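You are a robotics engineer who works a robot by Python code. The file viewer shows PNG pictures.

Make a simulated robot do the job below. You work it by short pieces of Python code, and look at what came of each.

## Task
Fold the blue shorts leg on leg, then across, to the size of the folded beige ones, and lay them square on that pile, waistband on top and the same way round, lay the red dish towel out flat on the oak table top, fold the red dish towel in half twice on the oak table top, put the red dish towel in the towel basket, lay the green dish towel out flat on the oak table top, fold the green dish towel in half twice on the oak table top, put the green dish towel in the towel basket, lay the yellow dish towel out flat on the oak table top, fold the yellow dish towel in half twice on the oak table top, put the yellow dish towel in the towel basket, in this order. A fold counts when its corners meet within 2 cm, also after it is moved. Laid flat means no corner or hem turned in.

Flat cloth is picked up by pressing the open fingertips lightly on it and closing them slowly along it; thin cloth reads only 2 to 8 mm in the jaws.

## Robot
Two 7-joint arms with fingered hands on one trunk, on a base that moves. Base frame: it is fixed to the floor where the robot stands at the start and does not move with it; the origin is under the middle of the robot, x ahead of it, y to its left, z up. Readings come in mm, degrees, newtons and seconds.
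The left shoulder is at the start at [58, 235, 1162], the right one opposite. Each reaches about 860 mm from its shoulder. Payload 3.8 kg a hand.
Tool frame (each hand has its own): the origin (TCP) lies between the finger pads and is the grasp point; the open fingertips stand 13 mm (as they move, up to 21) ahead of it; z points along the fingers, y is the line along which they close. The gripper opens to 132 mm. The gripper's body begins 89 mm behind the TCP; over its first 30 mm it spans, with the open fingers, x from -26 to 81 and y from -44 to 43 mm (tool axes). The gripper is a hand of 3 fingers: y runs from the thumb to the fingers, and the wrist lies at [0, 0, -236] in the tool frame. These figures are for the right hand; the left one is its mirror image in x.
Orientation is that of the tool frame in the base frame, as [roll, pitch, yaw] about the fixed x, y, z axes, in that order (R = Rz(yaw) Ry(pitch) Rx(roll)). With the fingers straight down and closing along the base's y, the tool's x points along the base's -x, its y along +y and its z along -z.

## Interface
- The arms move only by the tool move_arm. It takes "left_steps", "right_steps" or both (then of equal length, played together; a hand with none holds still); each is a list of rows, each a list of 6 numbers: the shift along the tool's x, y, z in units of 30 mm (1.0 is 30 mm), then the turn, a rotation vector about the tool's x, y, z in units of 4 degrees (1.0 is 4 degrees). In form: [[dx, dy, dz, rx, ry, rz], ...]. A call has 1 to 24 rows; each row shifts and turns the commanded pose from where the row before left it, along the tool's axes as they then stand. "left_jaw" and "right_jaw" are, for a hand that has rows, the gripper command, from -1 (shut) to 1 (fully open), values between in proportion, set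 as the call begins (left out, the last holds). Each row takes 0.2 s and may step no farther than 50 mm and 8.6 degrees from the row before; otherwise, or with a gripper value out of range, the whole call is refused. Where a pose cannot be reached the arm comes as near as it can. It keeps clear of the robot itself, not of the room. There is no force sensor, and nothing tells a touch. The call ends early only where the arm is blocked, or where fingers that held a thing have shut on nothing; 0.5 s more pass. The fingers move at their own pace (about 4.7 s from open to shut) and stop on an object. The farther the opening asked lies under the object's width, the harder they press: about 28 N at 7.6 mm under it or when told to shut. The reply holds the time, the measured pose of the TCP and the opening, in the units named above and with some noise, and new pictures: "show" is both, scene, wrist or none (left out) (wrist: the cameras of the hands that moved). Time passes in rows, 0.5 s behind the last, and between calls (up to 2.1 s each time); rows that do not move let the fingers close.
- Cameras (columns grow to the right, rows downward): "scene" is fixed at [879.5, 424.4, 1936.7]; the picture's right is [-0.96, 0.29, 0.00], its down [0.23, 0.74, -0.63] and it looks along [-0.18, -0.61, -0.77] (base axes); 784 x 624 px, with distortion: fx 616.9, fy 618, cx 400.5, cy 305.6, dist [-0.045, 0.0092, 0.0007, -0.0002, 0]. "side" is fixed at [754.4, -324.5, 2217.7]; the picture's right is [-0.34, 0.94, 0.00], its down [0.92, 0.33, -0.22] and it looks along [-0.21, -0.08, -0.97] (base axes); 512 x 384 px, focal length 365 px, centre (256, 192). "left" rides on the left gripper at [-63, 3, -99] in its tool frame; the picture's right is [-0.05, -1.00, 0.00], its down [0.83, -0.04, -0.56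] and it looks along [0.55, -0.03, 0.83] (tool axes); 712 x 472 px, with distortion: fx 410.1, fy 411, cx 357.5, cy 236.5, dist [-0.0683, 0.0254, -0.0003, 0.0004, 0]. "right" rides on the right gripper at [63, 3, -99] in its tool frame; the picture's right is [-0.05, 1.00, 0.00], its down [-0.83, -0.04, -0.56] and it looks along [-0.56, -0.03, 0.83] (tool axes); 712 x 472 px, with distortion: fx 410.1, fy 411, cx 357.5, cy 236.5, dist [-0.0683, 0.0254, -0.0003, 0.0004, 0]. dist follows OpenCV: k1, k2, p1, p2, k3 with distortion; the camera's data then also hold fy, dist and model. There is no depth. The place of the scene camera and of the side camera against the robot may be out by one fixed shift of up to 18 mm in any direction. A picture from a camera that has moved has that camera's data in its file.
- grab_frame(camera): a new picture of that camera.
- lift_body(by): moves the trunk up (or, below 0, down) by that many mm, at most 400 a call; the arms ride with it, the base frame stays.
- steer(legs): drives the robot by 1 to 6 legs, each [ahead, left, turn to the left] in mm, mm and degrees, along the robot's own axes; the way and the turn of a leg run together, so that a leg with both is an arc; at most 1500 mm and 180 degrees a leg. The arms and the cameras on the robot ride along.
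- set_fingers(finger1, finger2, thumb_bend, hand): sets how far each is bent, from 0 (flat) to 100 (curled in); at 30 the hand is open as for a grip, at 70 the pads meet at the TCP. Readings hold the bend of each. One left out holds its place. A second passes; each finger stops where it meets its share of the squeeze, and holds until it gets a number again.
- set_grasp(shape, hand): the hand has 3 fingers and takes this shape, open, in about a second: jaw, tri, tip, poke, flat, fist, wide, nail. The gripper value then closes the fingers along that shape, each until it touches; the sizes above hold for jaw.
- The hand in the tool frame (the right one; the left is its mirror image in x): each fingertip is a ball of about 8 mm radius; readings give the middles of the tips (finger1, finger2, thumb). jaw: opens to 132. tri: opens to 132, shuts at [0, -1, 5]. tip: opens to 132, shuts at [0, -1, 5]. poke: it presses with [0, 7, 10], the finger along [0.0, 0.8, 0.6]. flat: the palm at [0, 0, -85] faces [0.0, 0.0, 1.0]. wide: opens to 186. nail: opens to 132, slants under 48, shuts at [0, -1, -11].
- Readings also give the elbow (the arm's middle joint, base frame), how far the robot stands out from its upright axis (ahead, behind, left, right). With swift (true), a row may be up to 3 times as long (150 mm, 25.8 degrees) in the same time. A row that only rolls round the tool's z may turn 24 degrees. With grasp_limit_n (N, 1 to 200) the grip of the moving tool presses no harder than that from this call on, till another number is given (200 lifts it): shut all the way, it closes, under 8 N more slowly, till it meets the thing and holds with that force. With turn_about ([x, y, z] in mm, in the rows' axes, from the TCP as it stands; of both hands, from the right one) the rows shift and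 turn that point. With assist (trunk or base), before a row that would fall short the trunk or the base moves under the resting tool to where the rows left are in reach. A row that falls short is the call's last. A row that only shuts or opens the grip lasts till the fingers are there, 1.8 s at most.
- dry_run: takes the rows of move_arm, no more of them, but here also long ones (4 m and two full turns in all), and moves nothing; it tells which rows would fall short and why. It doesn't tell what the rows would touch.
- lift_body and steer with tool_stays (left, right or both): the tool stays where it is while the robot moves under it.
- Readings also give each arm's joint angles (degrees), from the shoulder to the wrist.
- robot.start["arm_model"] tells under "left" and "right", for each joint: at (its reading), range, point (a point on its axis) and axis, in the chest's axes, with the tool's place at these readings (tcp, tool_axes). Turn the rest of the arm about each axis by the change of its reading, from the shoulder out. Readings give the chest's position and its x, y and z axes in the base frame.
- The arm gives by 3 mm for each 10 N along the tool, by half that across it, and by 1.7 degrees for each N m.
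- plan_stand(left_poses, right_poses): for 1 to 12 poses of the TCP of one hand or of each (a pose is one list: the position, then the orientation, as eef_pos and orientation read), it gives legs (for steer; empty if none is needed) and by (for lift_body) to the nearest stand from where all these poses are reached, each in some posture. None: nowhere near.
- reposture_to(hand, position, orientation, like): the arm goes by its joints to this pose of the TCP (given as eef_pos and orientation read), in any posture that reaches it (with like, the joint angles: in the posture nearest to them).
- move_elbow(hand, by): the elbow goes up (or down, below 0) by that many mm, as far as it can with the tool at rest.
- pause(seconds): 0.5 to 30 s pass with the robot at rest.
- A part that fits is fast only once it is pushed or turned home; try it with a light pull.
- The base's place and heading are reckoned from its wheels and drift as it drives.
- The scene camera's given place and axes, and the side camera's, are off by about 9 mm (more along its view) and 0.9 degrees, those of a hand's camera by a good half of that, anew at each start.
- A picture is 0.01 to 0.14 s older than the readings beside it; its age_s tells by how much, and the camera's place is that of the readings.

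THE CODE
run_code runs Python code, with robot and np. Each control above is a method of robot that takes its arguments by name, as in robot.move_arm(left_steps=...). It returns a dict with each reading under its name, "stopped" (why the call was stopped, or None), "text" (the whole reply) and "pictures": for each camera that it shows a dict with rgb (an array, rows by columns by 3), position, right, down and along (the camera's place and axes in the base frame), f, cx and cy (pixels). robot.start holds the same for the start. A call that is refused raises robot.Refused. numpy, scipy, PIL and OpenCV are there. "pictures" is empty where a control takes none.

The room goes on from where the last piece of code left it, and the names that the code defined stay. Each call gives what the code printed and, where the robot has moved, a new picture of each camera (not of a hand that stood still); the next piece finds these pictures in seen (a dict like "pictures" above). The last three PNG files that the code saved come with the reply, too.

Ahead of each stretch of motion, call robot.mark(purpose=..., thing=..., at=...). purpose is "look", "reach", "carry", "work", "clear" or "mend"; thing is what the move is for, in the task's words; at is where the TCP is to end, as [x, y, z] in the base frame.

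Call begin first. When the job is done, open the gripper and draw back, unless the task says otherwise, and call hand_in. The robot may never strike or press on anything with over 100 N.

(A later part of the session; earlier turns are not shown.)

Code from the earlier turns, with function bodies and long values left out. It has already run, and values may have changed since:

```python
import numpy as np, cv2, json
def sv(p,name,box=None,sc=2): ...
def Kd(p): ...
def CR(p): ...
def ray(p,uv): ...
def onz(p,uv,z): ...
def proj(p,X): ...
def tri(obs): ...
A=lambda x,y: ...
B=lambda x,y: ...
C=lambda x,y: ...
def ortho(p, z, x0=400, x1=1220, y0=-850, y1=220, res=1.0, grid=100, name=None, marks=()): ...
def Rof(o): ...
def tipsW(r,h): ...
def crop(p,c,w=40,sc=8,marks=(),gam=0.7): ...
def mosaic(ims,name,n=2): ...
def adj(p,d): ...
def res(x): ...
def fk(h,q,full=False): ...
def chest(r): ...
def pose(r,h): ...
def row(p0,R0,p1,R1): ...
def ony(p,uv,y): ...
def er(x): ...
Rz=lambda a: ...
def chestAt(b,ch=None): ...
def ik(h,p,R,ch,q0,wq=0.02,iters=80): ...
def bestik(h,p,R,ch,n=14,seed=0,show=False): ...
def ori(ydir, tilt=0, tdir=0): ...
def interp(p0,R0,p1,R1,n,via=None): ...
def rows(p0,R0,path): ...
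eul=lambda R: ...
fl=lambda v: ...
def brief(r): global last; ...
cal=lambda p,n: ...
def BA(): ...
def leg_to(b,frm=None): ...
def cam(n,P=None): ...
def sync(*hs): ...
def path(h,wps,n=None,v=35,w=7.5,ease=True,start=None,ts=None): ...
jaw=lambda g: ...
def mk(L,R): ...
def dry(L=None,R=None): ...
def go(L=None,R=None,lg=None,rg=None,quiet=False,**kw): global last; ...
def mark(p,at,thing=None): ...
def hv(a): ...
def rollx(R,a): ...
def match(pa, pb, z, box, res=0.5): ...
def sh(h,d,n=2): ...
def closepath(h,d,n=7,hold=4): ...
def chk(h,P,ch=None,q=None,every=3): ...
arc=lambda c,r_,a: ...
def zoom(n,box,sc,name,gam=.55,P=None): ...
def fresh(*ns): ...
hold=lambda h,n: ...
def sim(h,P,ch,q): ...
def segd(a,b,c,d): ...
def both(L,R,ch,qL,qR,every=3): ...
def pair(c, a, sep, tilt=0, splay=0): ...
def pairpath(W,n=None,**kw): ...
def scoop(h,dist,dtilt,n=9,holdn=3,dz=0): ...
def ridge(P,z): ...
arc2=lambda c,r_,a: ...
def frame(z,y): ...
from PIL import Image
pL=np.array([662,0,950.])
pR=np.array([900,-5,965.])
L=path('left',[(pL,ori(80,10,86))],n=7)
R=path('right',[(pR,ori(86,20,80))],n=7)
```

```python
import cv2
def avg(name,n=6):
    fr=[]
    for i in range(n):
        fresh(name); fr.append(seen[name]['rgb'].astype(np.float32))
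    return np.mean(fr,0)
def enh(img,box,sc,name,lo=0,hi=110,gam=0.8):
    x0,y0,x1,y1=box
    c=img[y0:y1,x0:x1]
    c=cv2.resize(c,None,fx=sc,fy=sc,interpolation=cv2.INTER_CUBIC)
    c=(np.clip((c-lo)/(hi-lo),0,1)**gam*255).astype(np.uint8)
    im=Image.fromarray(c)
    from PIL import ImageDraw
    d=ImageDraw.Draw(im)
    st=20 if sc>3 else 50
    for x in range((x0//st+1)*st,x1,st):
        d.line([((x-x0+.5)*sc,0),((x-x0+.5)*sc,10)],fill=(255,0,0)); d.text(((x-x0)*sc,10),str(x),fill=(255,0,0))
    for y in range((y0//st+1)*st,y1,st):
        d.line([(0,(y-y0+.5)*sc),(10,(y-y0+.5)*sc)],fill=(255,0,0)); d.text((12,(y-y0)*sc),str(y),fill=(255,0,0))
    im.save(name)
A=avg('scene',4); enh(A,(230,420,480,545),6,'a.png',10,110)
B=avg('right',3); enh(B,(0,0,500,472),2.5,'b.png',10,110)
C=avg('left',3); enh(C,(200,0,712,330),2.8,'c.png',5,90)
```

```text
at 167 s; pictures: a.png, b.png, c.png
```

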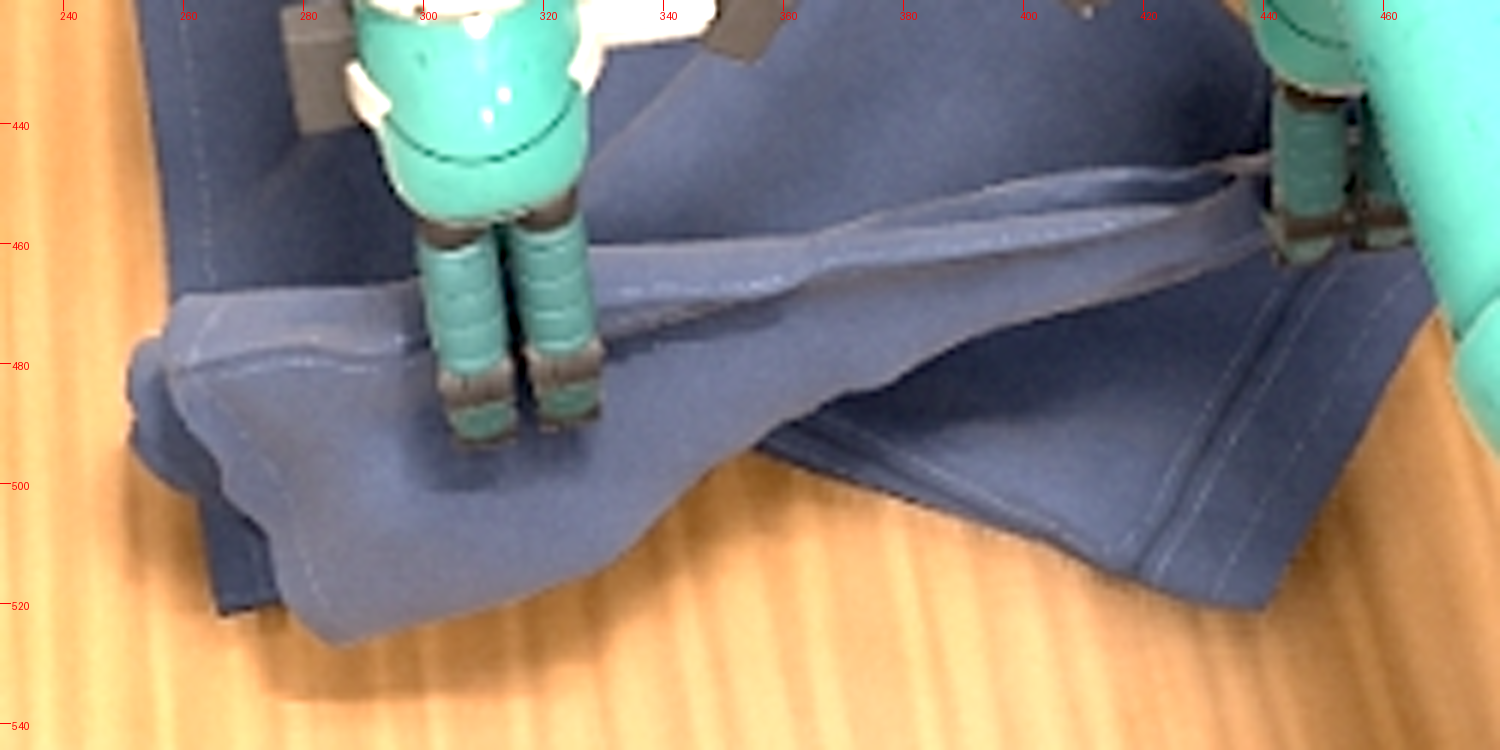

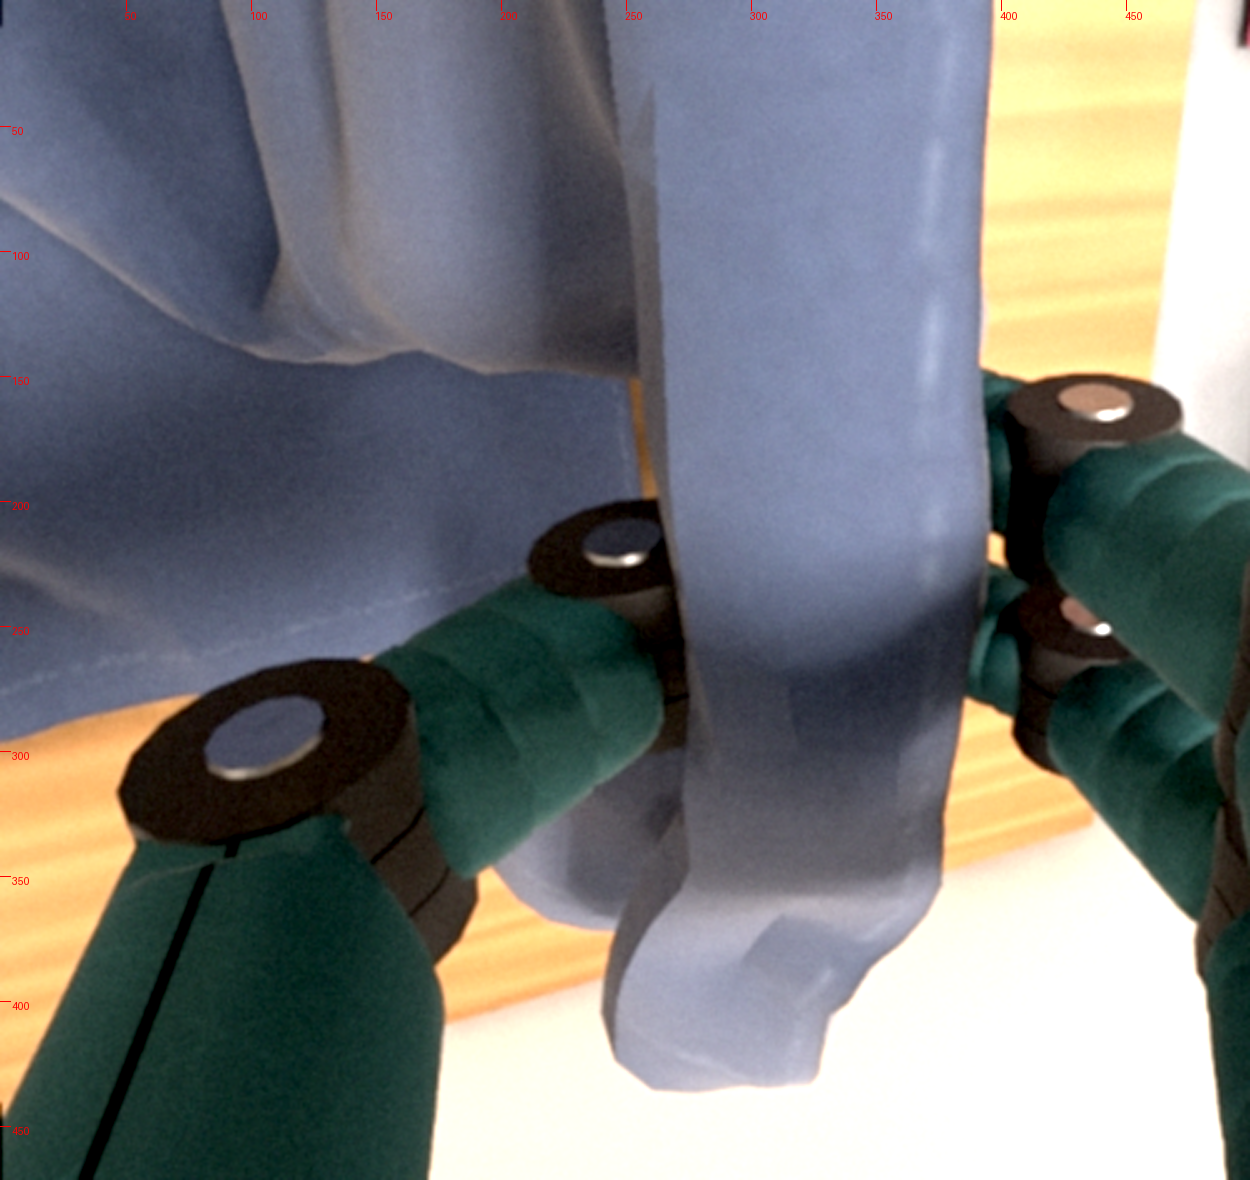

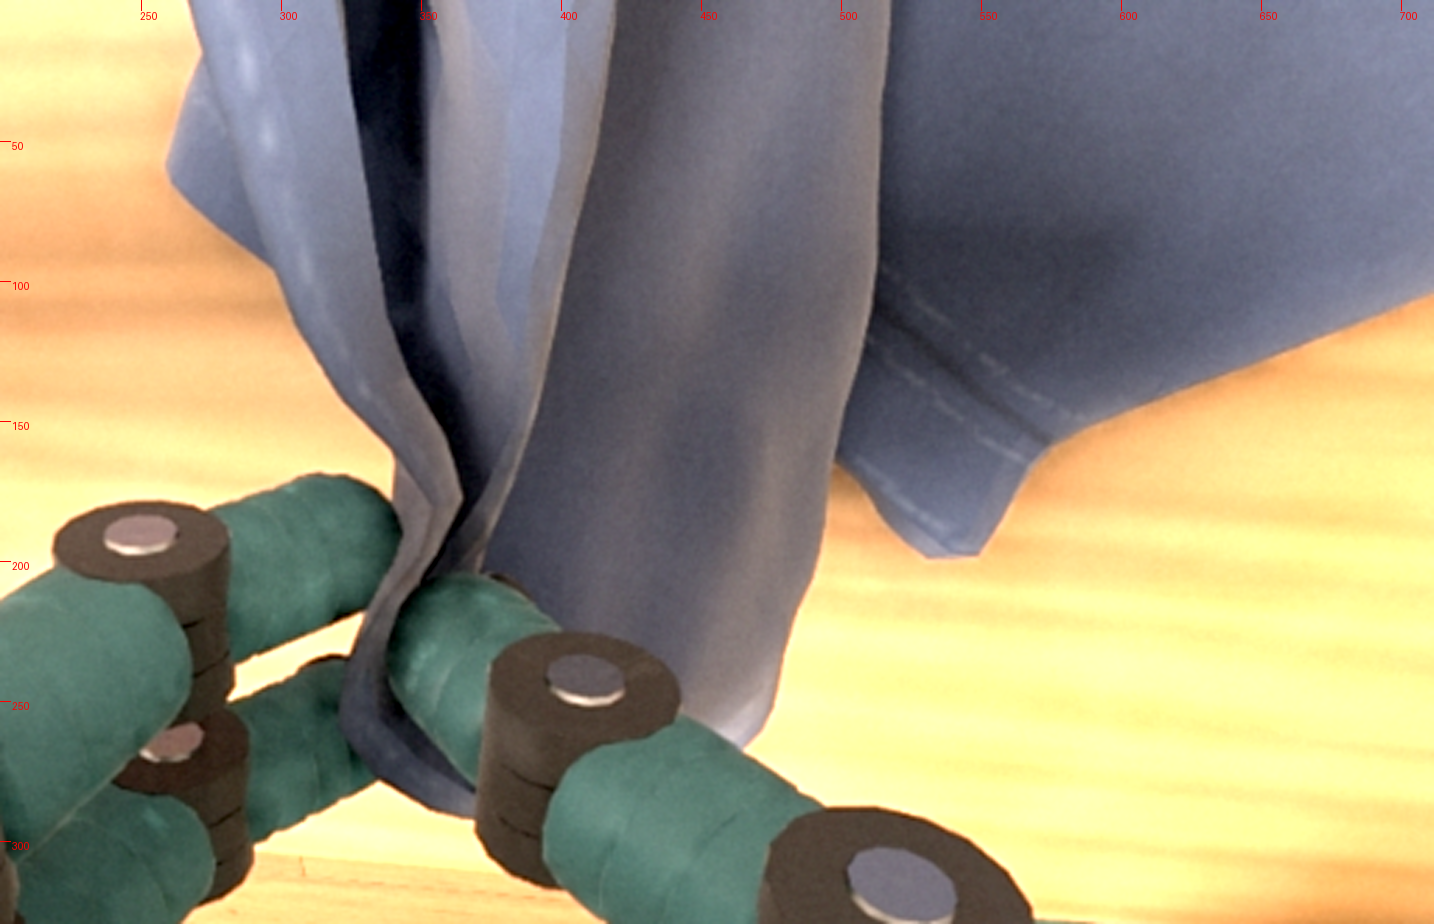

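```python
mark('work',[903,-140,890])
L=path('left',[(np.array([675,-90,950.]),ori(78,0,86)),(np.array([682,-165,895.]),ori(75,12,-100))],n=10)
R=path('right',[(np.array([902,-80,945.]),ori(86,8,60)),(np.array([903,-140,890.]),ori(86,8,-60))],n=10)
print(dry(L,R))
r=go(L,R)
A=avg('scene',3); enh(A,(220,340,520,560),5,'a.png',10,120)
fresh('side'); zoom('side',(220,220,400,384),6,'b.png')
```

```text
every row is in reach
True
t 169.6 stopped None base [336.7, -140.0, 5.6] chest [351.0, -141.4, 1149.8] trunk [-444.0, 37.0]
  left [682.5, -166.4, 894.9] [-168.2, 0.8, 165.0] gap 0.0 q [ 98.  35. -76. 114. -93.  76. -11.] el [ 685.  180. 1141.]
  right [903.7, -140.9, 889.7] [-173.6, 4.6, 176.6] gap 0.0 q [112.  33. -97.  72. 100. -77. -20.] el [ 740. -361. 1207.]
  err left [ 0.5 -1.4 -0.1] [ 0.2  0.2 -0.1] gap 0.0 tipz [887.  887.6 891.7]
  err right [ 0.7 -0.9 -0.3] [ 0.2 -0.2  0.4] gap 0.0 tipz [882.1 885.  886.2]
at 170 s; pictures: scene, right, left, side, a.png, b.png
```

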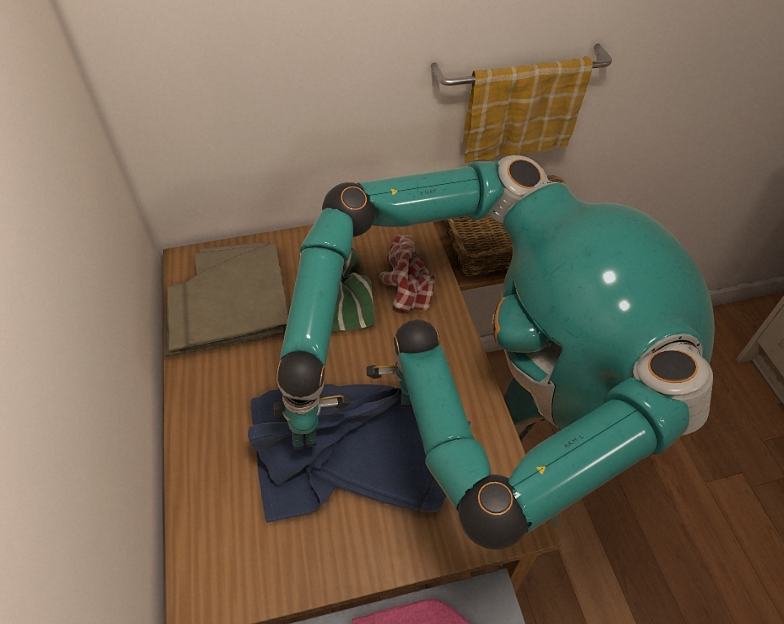

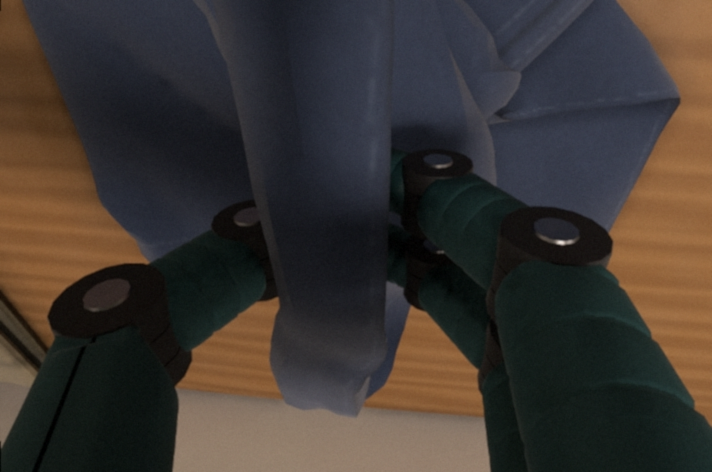

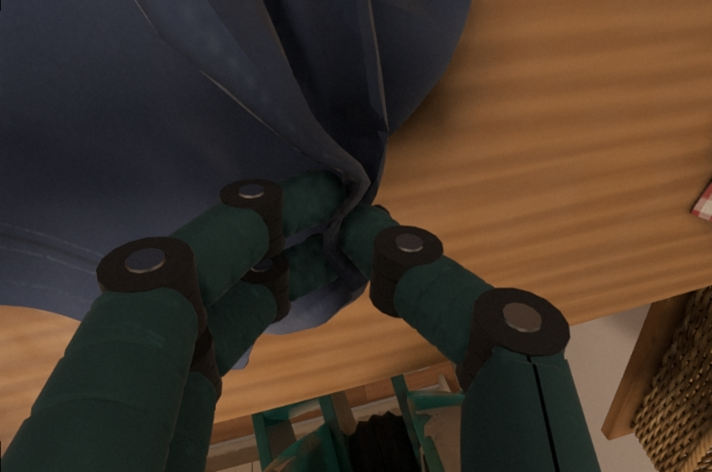

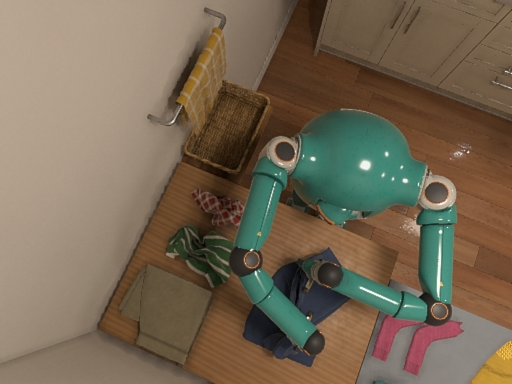

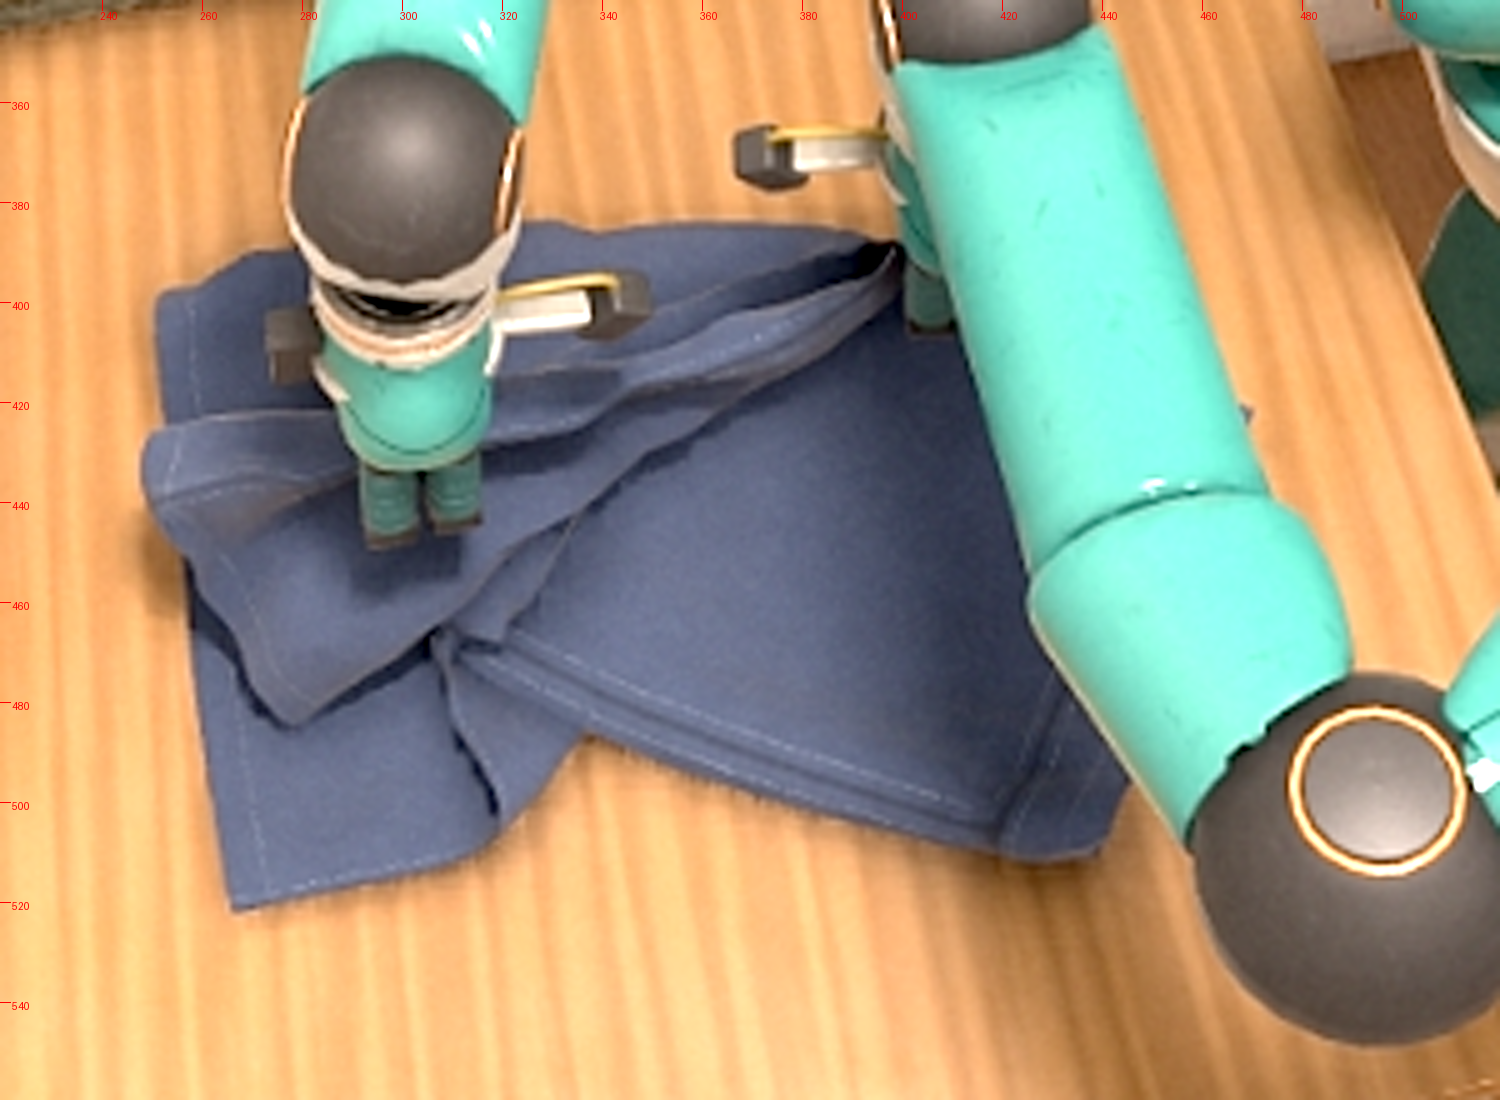

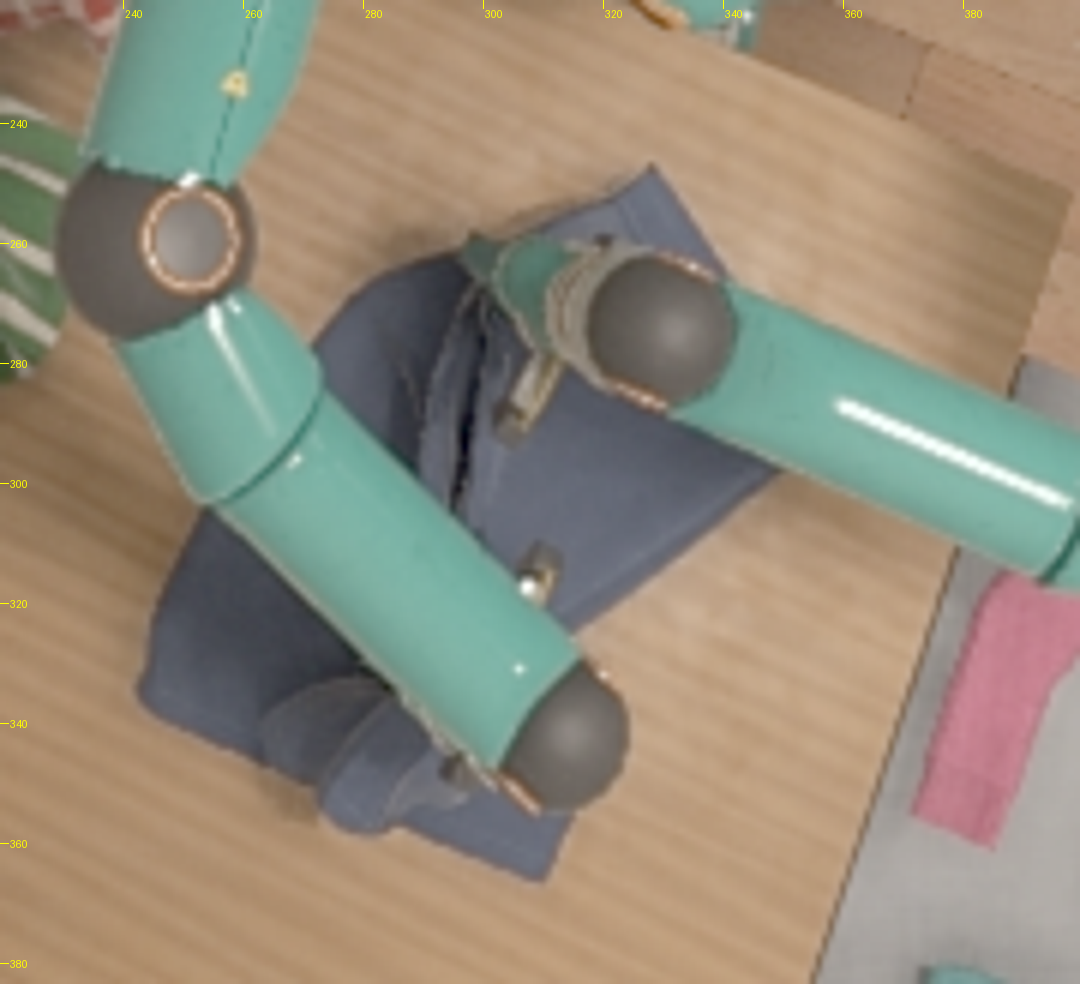

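```python
cs=cam('scene'); sd=cam('side')
for nm,uv,z in [('flap corner',(278,484),815),('crotch',(308,468),820),('N inner',(266,521),803),('waist centre',(438,510),806),('ridge end',(250,432),900),('N outer a',(251,398),806),('N outer b',(270,390),806)]:
    print(nm,np.round(onz(cs,uv,z)))
print('N waist corner',np.round(onz(sd,(328.3,247),803)), 'bump',np.round(onz(sd,(265,342),830)))
ch=chest(last); qR=np.array(last['right_joint angles']); qL=np.array(last['left_joint angles'])
for p,R in [((890,45,935),ori(86,30,80)),((890,-15,835),ori(86,40,80)),((945,50,811),ori(90,20,0)),((945,50,811),ori(100,22,10)),((930,40,811),ori(100,18,10))]:
    print(p, ik('right',np.array(p,float),R,ch,qR))
```

```text
flap corner [961. -84. 815.]
crotch [900. -98. 820.]
N inner [995. -26. 803.]
waist centre [687.  44. 806.]
ridge end [ 988. -159.  900.]
N outer a [ 985. -290.  806.]
N outer b [ 943. -298.  806.]
N waist corner [571. -93. 803.] bump [ 970. -207.  830.]
(890, 45, 935) (array([107.2,  27.8, -83.3,  70.2, 102.6, -52.8, -18.4]), 0.19474584466767564, array([ 740.7, -339. , 1176.7]))
(890, -15, 835) (array([ 91.5,  37.6, -84.7,  80.6,  96.8, -34.4, -24.8]), 0.11171391763198145, array([ 734.3, -419.4, 1104.7]))
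(945, 50, 811) (array([104.3, -12.2, -96.3,  10.9,  90.6, -63.3, -35.3]), 2.464155092749146, array([ 649. , -153.7, 1095.1]))
(945, 50, 811) (array([105.3,  -1.5, -97.8,  32.3,  86.8, -58.9, -32.6]), 0.1432685847075974, array([ 687.1, -196.7, 1113.4]))
(930, 40, 811) (array([105.8,   1.5, -97.1,  37.4,  89.2, -61.4, -32.2]), 0.10020261001093568, array([ 696.3, -209.7, 1120.7]))
at 170 s; pictures: none, as the robot has not moved
```

```python
mark('mend',[892,55,920])
L=path('left',[(np.array([675,-105,925.]),ori(78,4,-100)),(np.array([665,10,925.]),ori(80,12,86))],n=11)
R=path('right',[(np.array([900,-75,935.]),ori(86,8,70)),(np.array([892,55,925.]),ori(86,30,75))],n=11)
print(dry(L,R))
r=go(L,R)
A=avg('scene',3); enh(A,(220,380,520,600),5,'a.png',10,120)
fresh('side'); zoom('side',(220,220,400,384),6,'b.png')
```

```text
every row is in reach
True
t 172.5 stopped None base [336.7, -140.0, 5.6] chest [351.8, -141.4, 1148.9] trunk [-444.0, 37.0]
  left [666.5, 8.4, 925.2] [168.0, -1.2, 169.8] gap 0.0 q [105.  52. -81. 129. -88.  93.  -6.] el [ 653.  255. 1202.]
  right [892.2, 54.2, 925.6] [150.3, 5.6, 174.5] gap 0.0 q [108.  26. -86.  70. 100. -50. -15.] el [ 740. -330. 1177.]
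  err left [ 1.5 -1.6  0.2] [ 0.1 -0.1 -0.3] gap 0.0 tipz [919.7 920.3 918.5]
  err right [ 0.2 -0.8  0.6] [ 0.1 -0.1 -0. ] gap 0.0 tipz [921.3 925.  915.1]
at 173 s; pictures: scene, right, left, side, a.png, b.png
```

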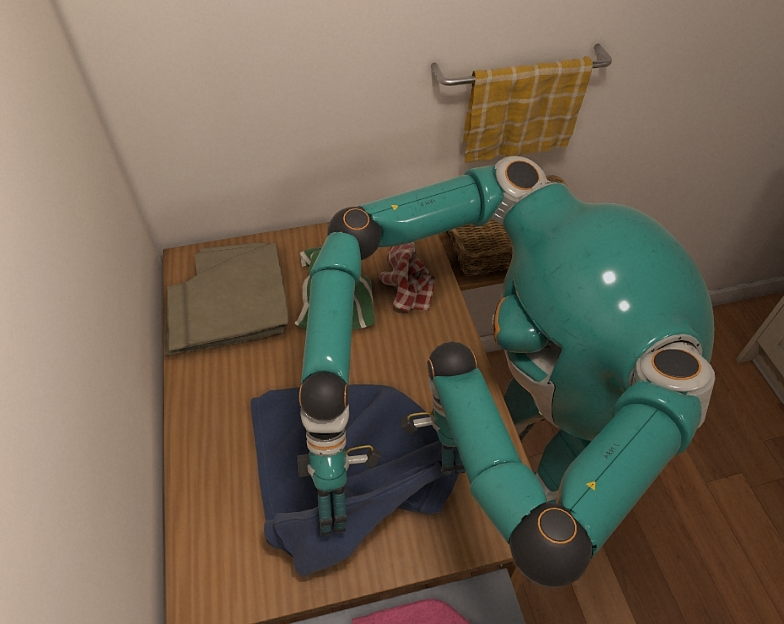

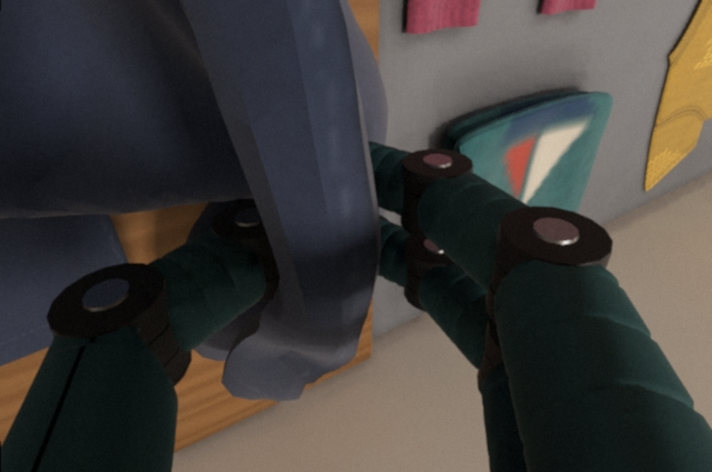

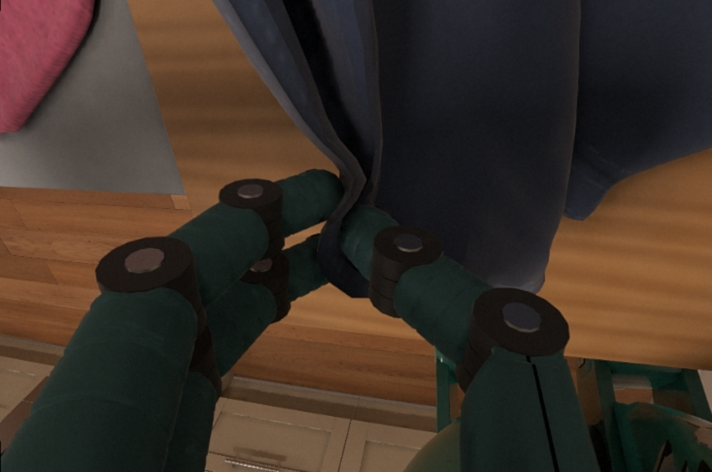

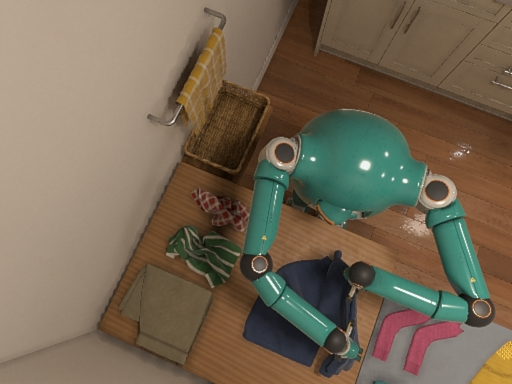

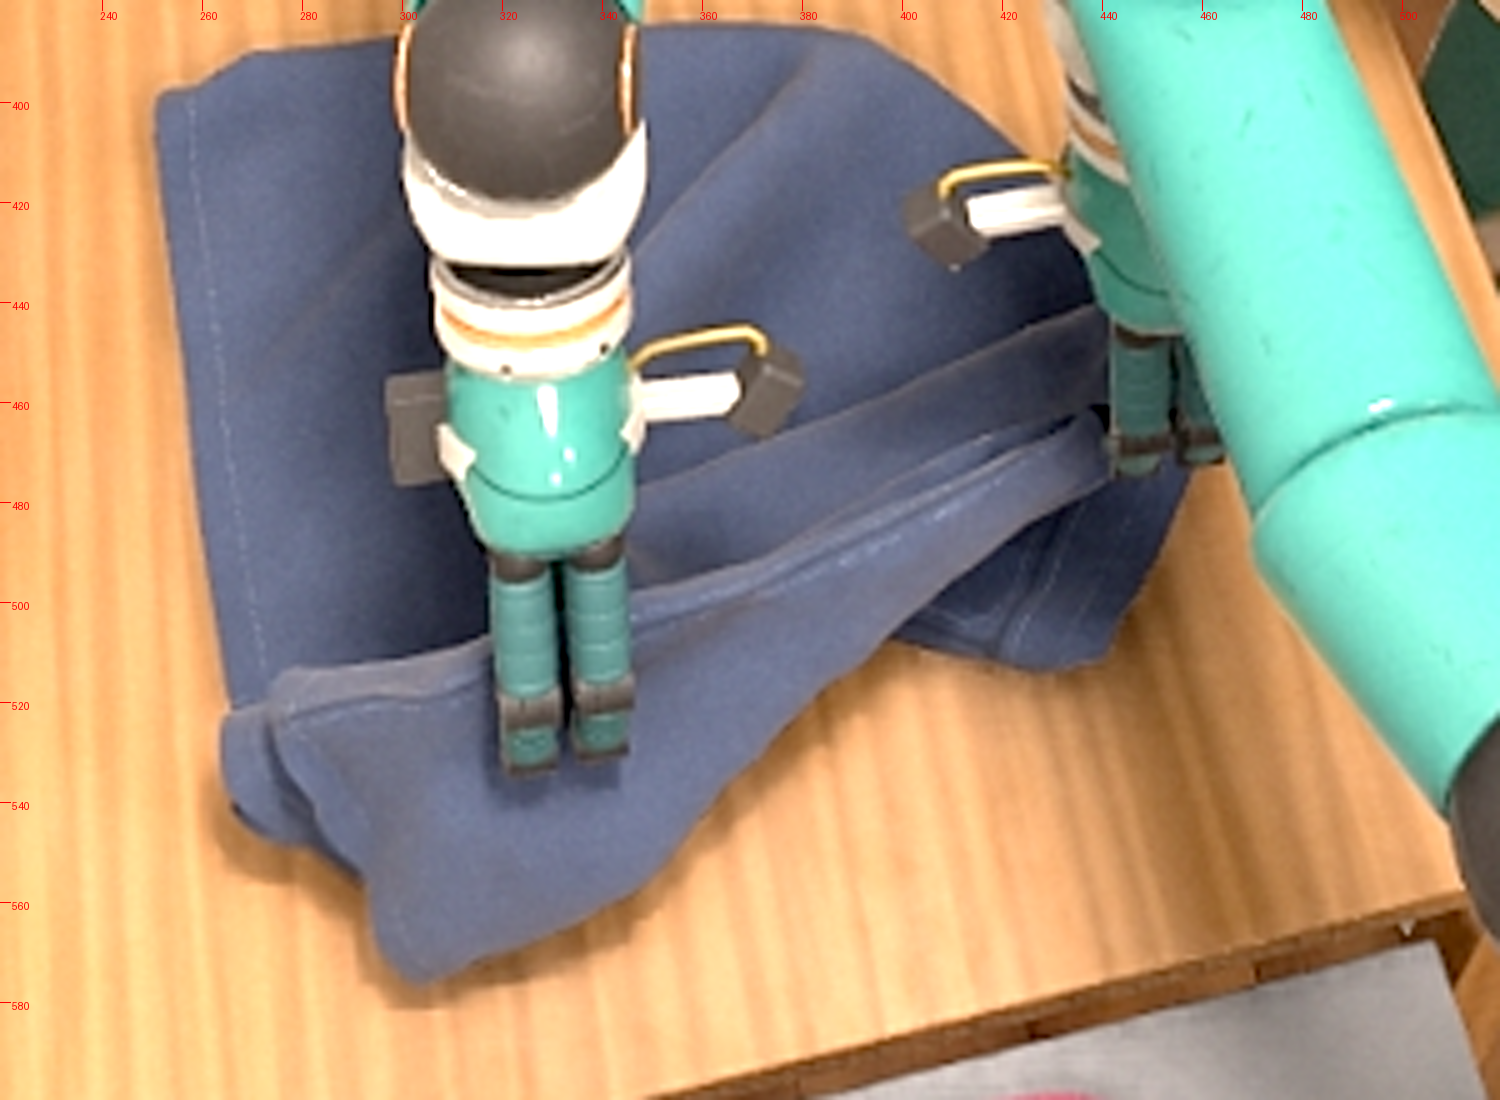

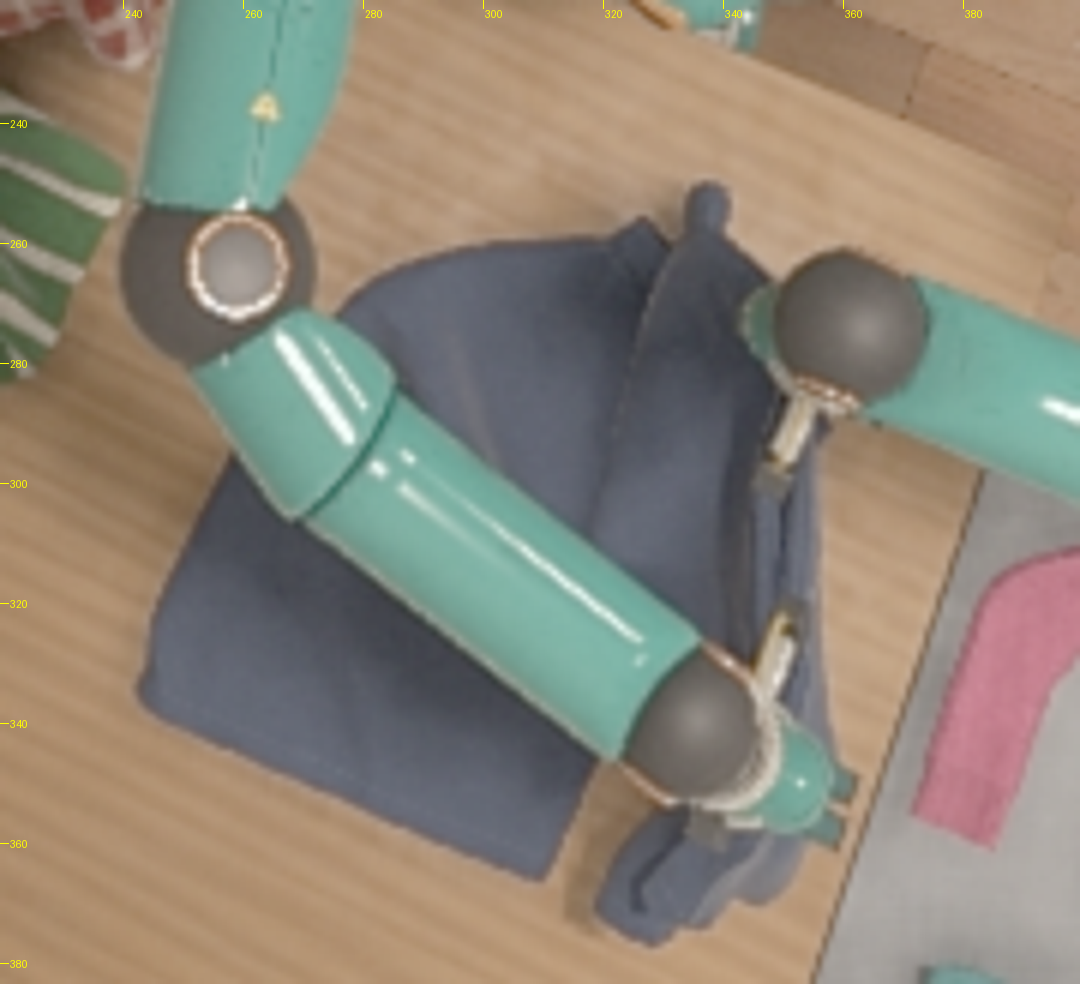

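```python
cs=cam('scene'); sd=cam('side')
print(tri([(cs,(303,576)),(sd,(346,370))]))
for z in (830,850,870): print(np.round(onz(cs,(303,576),z)))
```

```text
(array([954. ,  92.7, 821.5]), [6.64956766893643, 6.649567668935848])
[947.  96. 830.]
[946. 102. 850.]
[945. 108. 870.]
at 173 s; pictures: none, as the robot has not moved
```

```python
mark('mend',[890,-25,845])
L=path('left',[(np.array([665,-20,890.]),ori(80,12,86))],n=8)
R=path('right',[(np.array([892,45,885.]),ori(86,33,75)),(np.array([892,-25,845.]),ori(86,33,75))],n=8)
r=go(L,R,quiet=True)
mark('clear',[900,-25,900])
R=hold('right',5)+path('right',[(np.array([900,-30,905.]),ori(90,22,50))],n=6)
r=go(None,R,rg=56)
A=avg('scene',3); enh(A,(220,380,520,600),5,'a.png',10,120)
fresh('side'); zoom('side',(220,220,400,384),6,'b.png')
```

```text
err left [ 0.7 -1.9 -0.7] [ 0.1  0.  -0.2] gap 0.0 tipz [883.8 884.4 882.6]
  err right [ 0.7 -1.5  0.3] [ 0.2 -0.2  0.1] gap 0.0 tipz [841.3 845.2 834.4]
t 179.3 stopped None base [336.7, -140.0, 5.6] chest [352.2, -141.5, 1148.6] trunk [-444.0, 37.0]
  left [665.9, -21.8, 889.7] [168.0, -1.3, 169.9] gap 0.0 q [103.  44. -83. 126. -92.  92.  -3.] el [ 672.  223. 1176.]
  right [900.3, -31.0, 904.4] [162.6, 14.0, 177.7] gap 56.2 q [111.  34. -93.  83.  90. -54. -10.] el [ 741. -369. 1203.]
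  err right [ 0.3 -1.  -0.6] [ 0.2 -0.1 -0.1] gap 56.2 tipz [907.3 913.2 890. ]
at 179 s; pictures: scene, right, left, side, a.png, b.png
```

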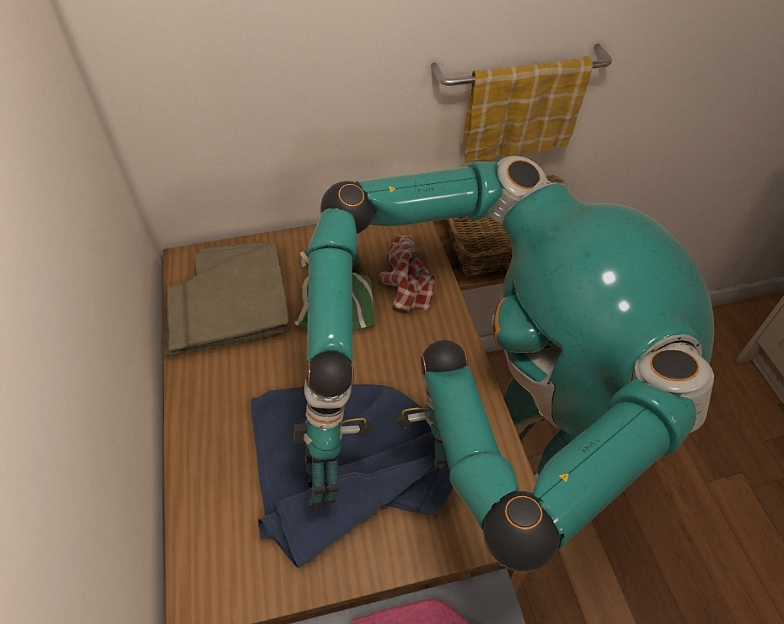

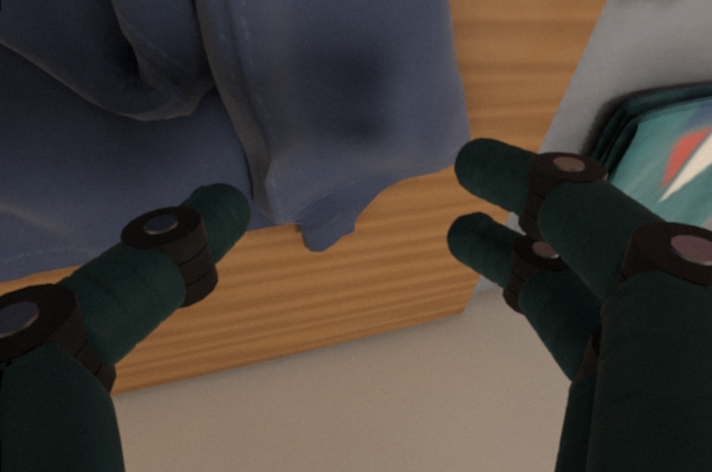

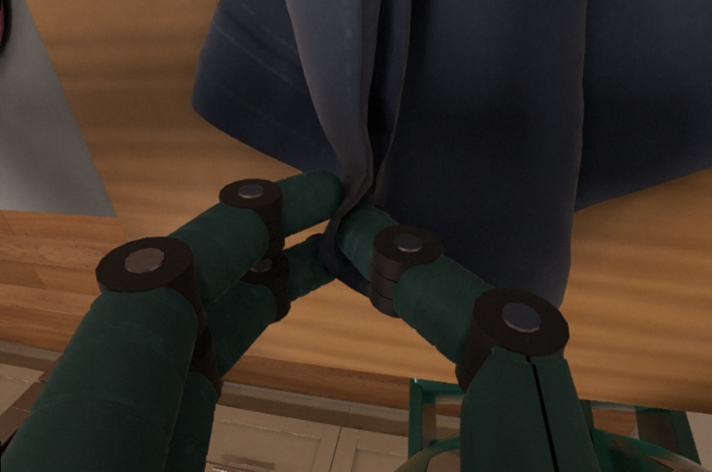

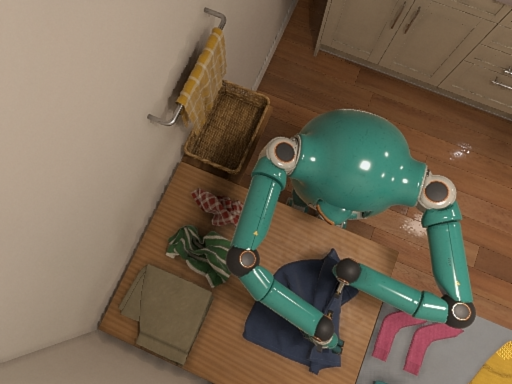

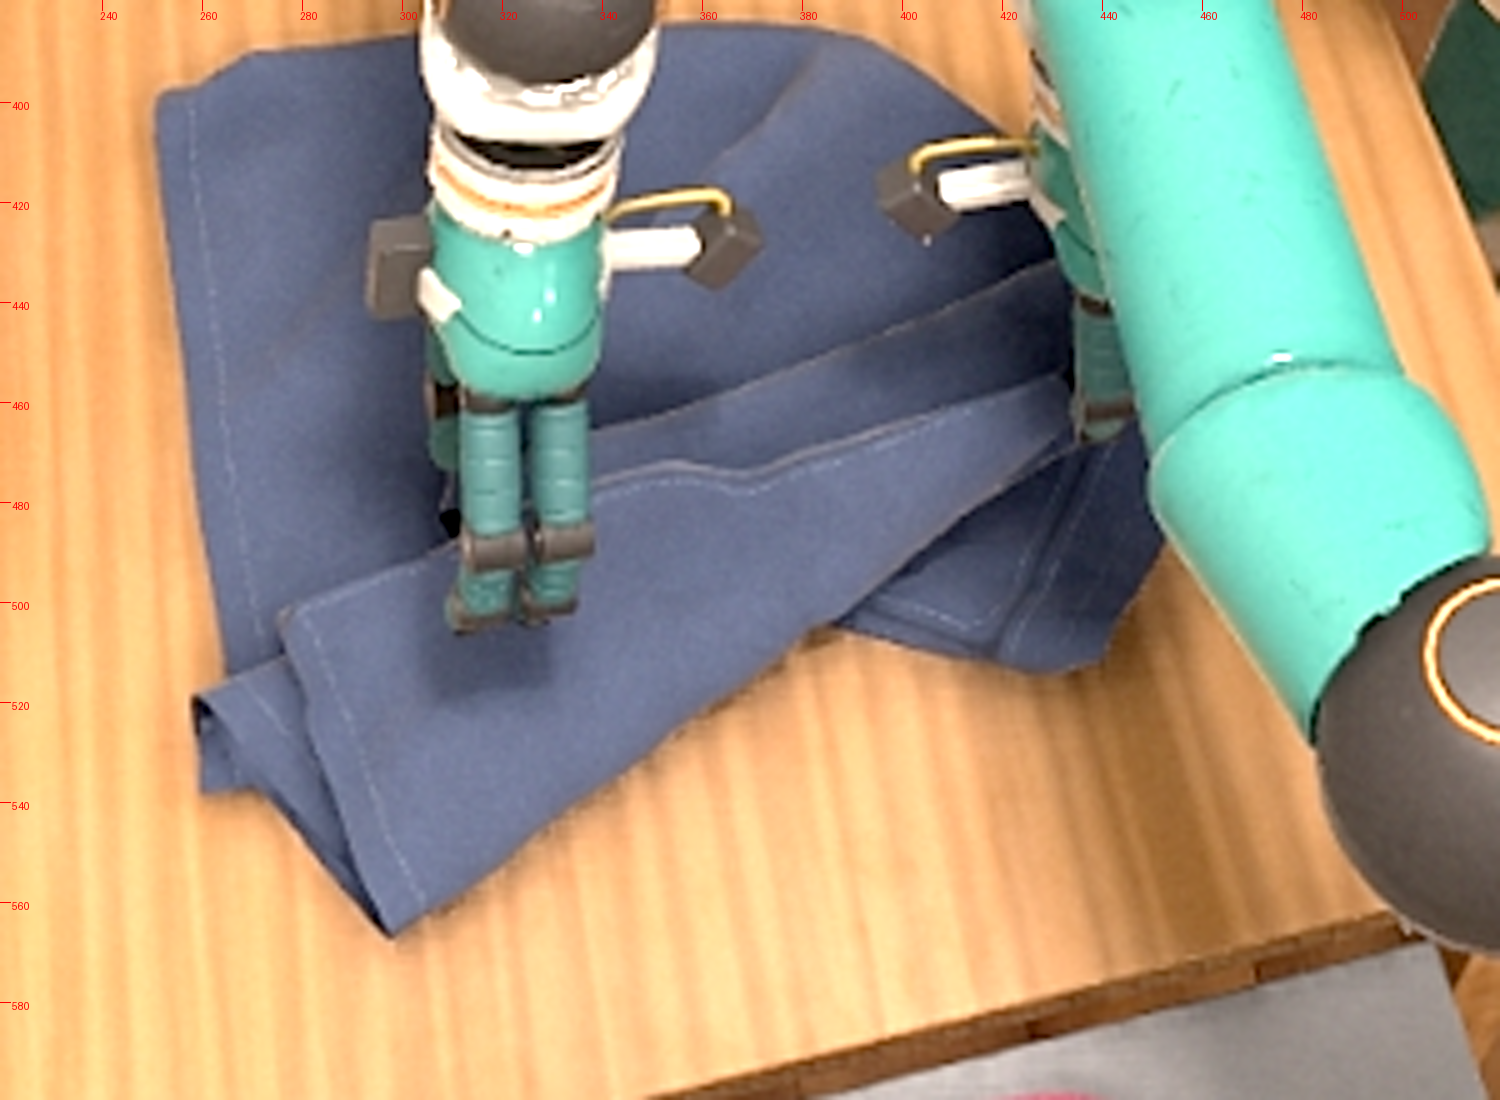

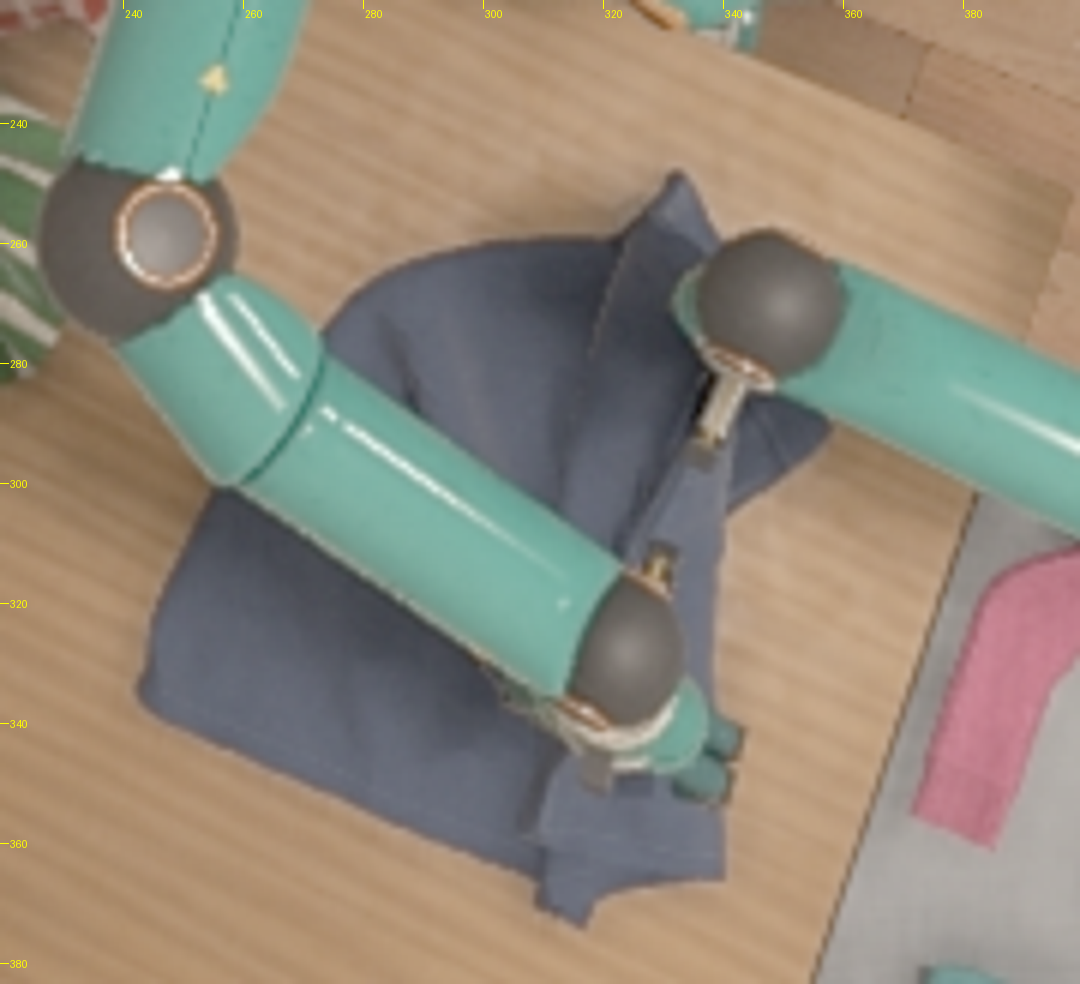

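```python
B=avg('right',4); enh(B,(0,0,500,300),3,'a.png',15,110)
A=avg('scene',4); enh(A,(245,465,345,575),10,'b.png',15,130)
S=avg('side',4); enh(S,(285,320,350,384),14,'c.png',15,130)
```

```text
at 179 s; pictures: a.png, b.png, c.png
```

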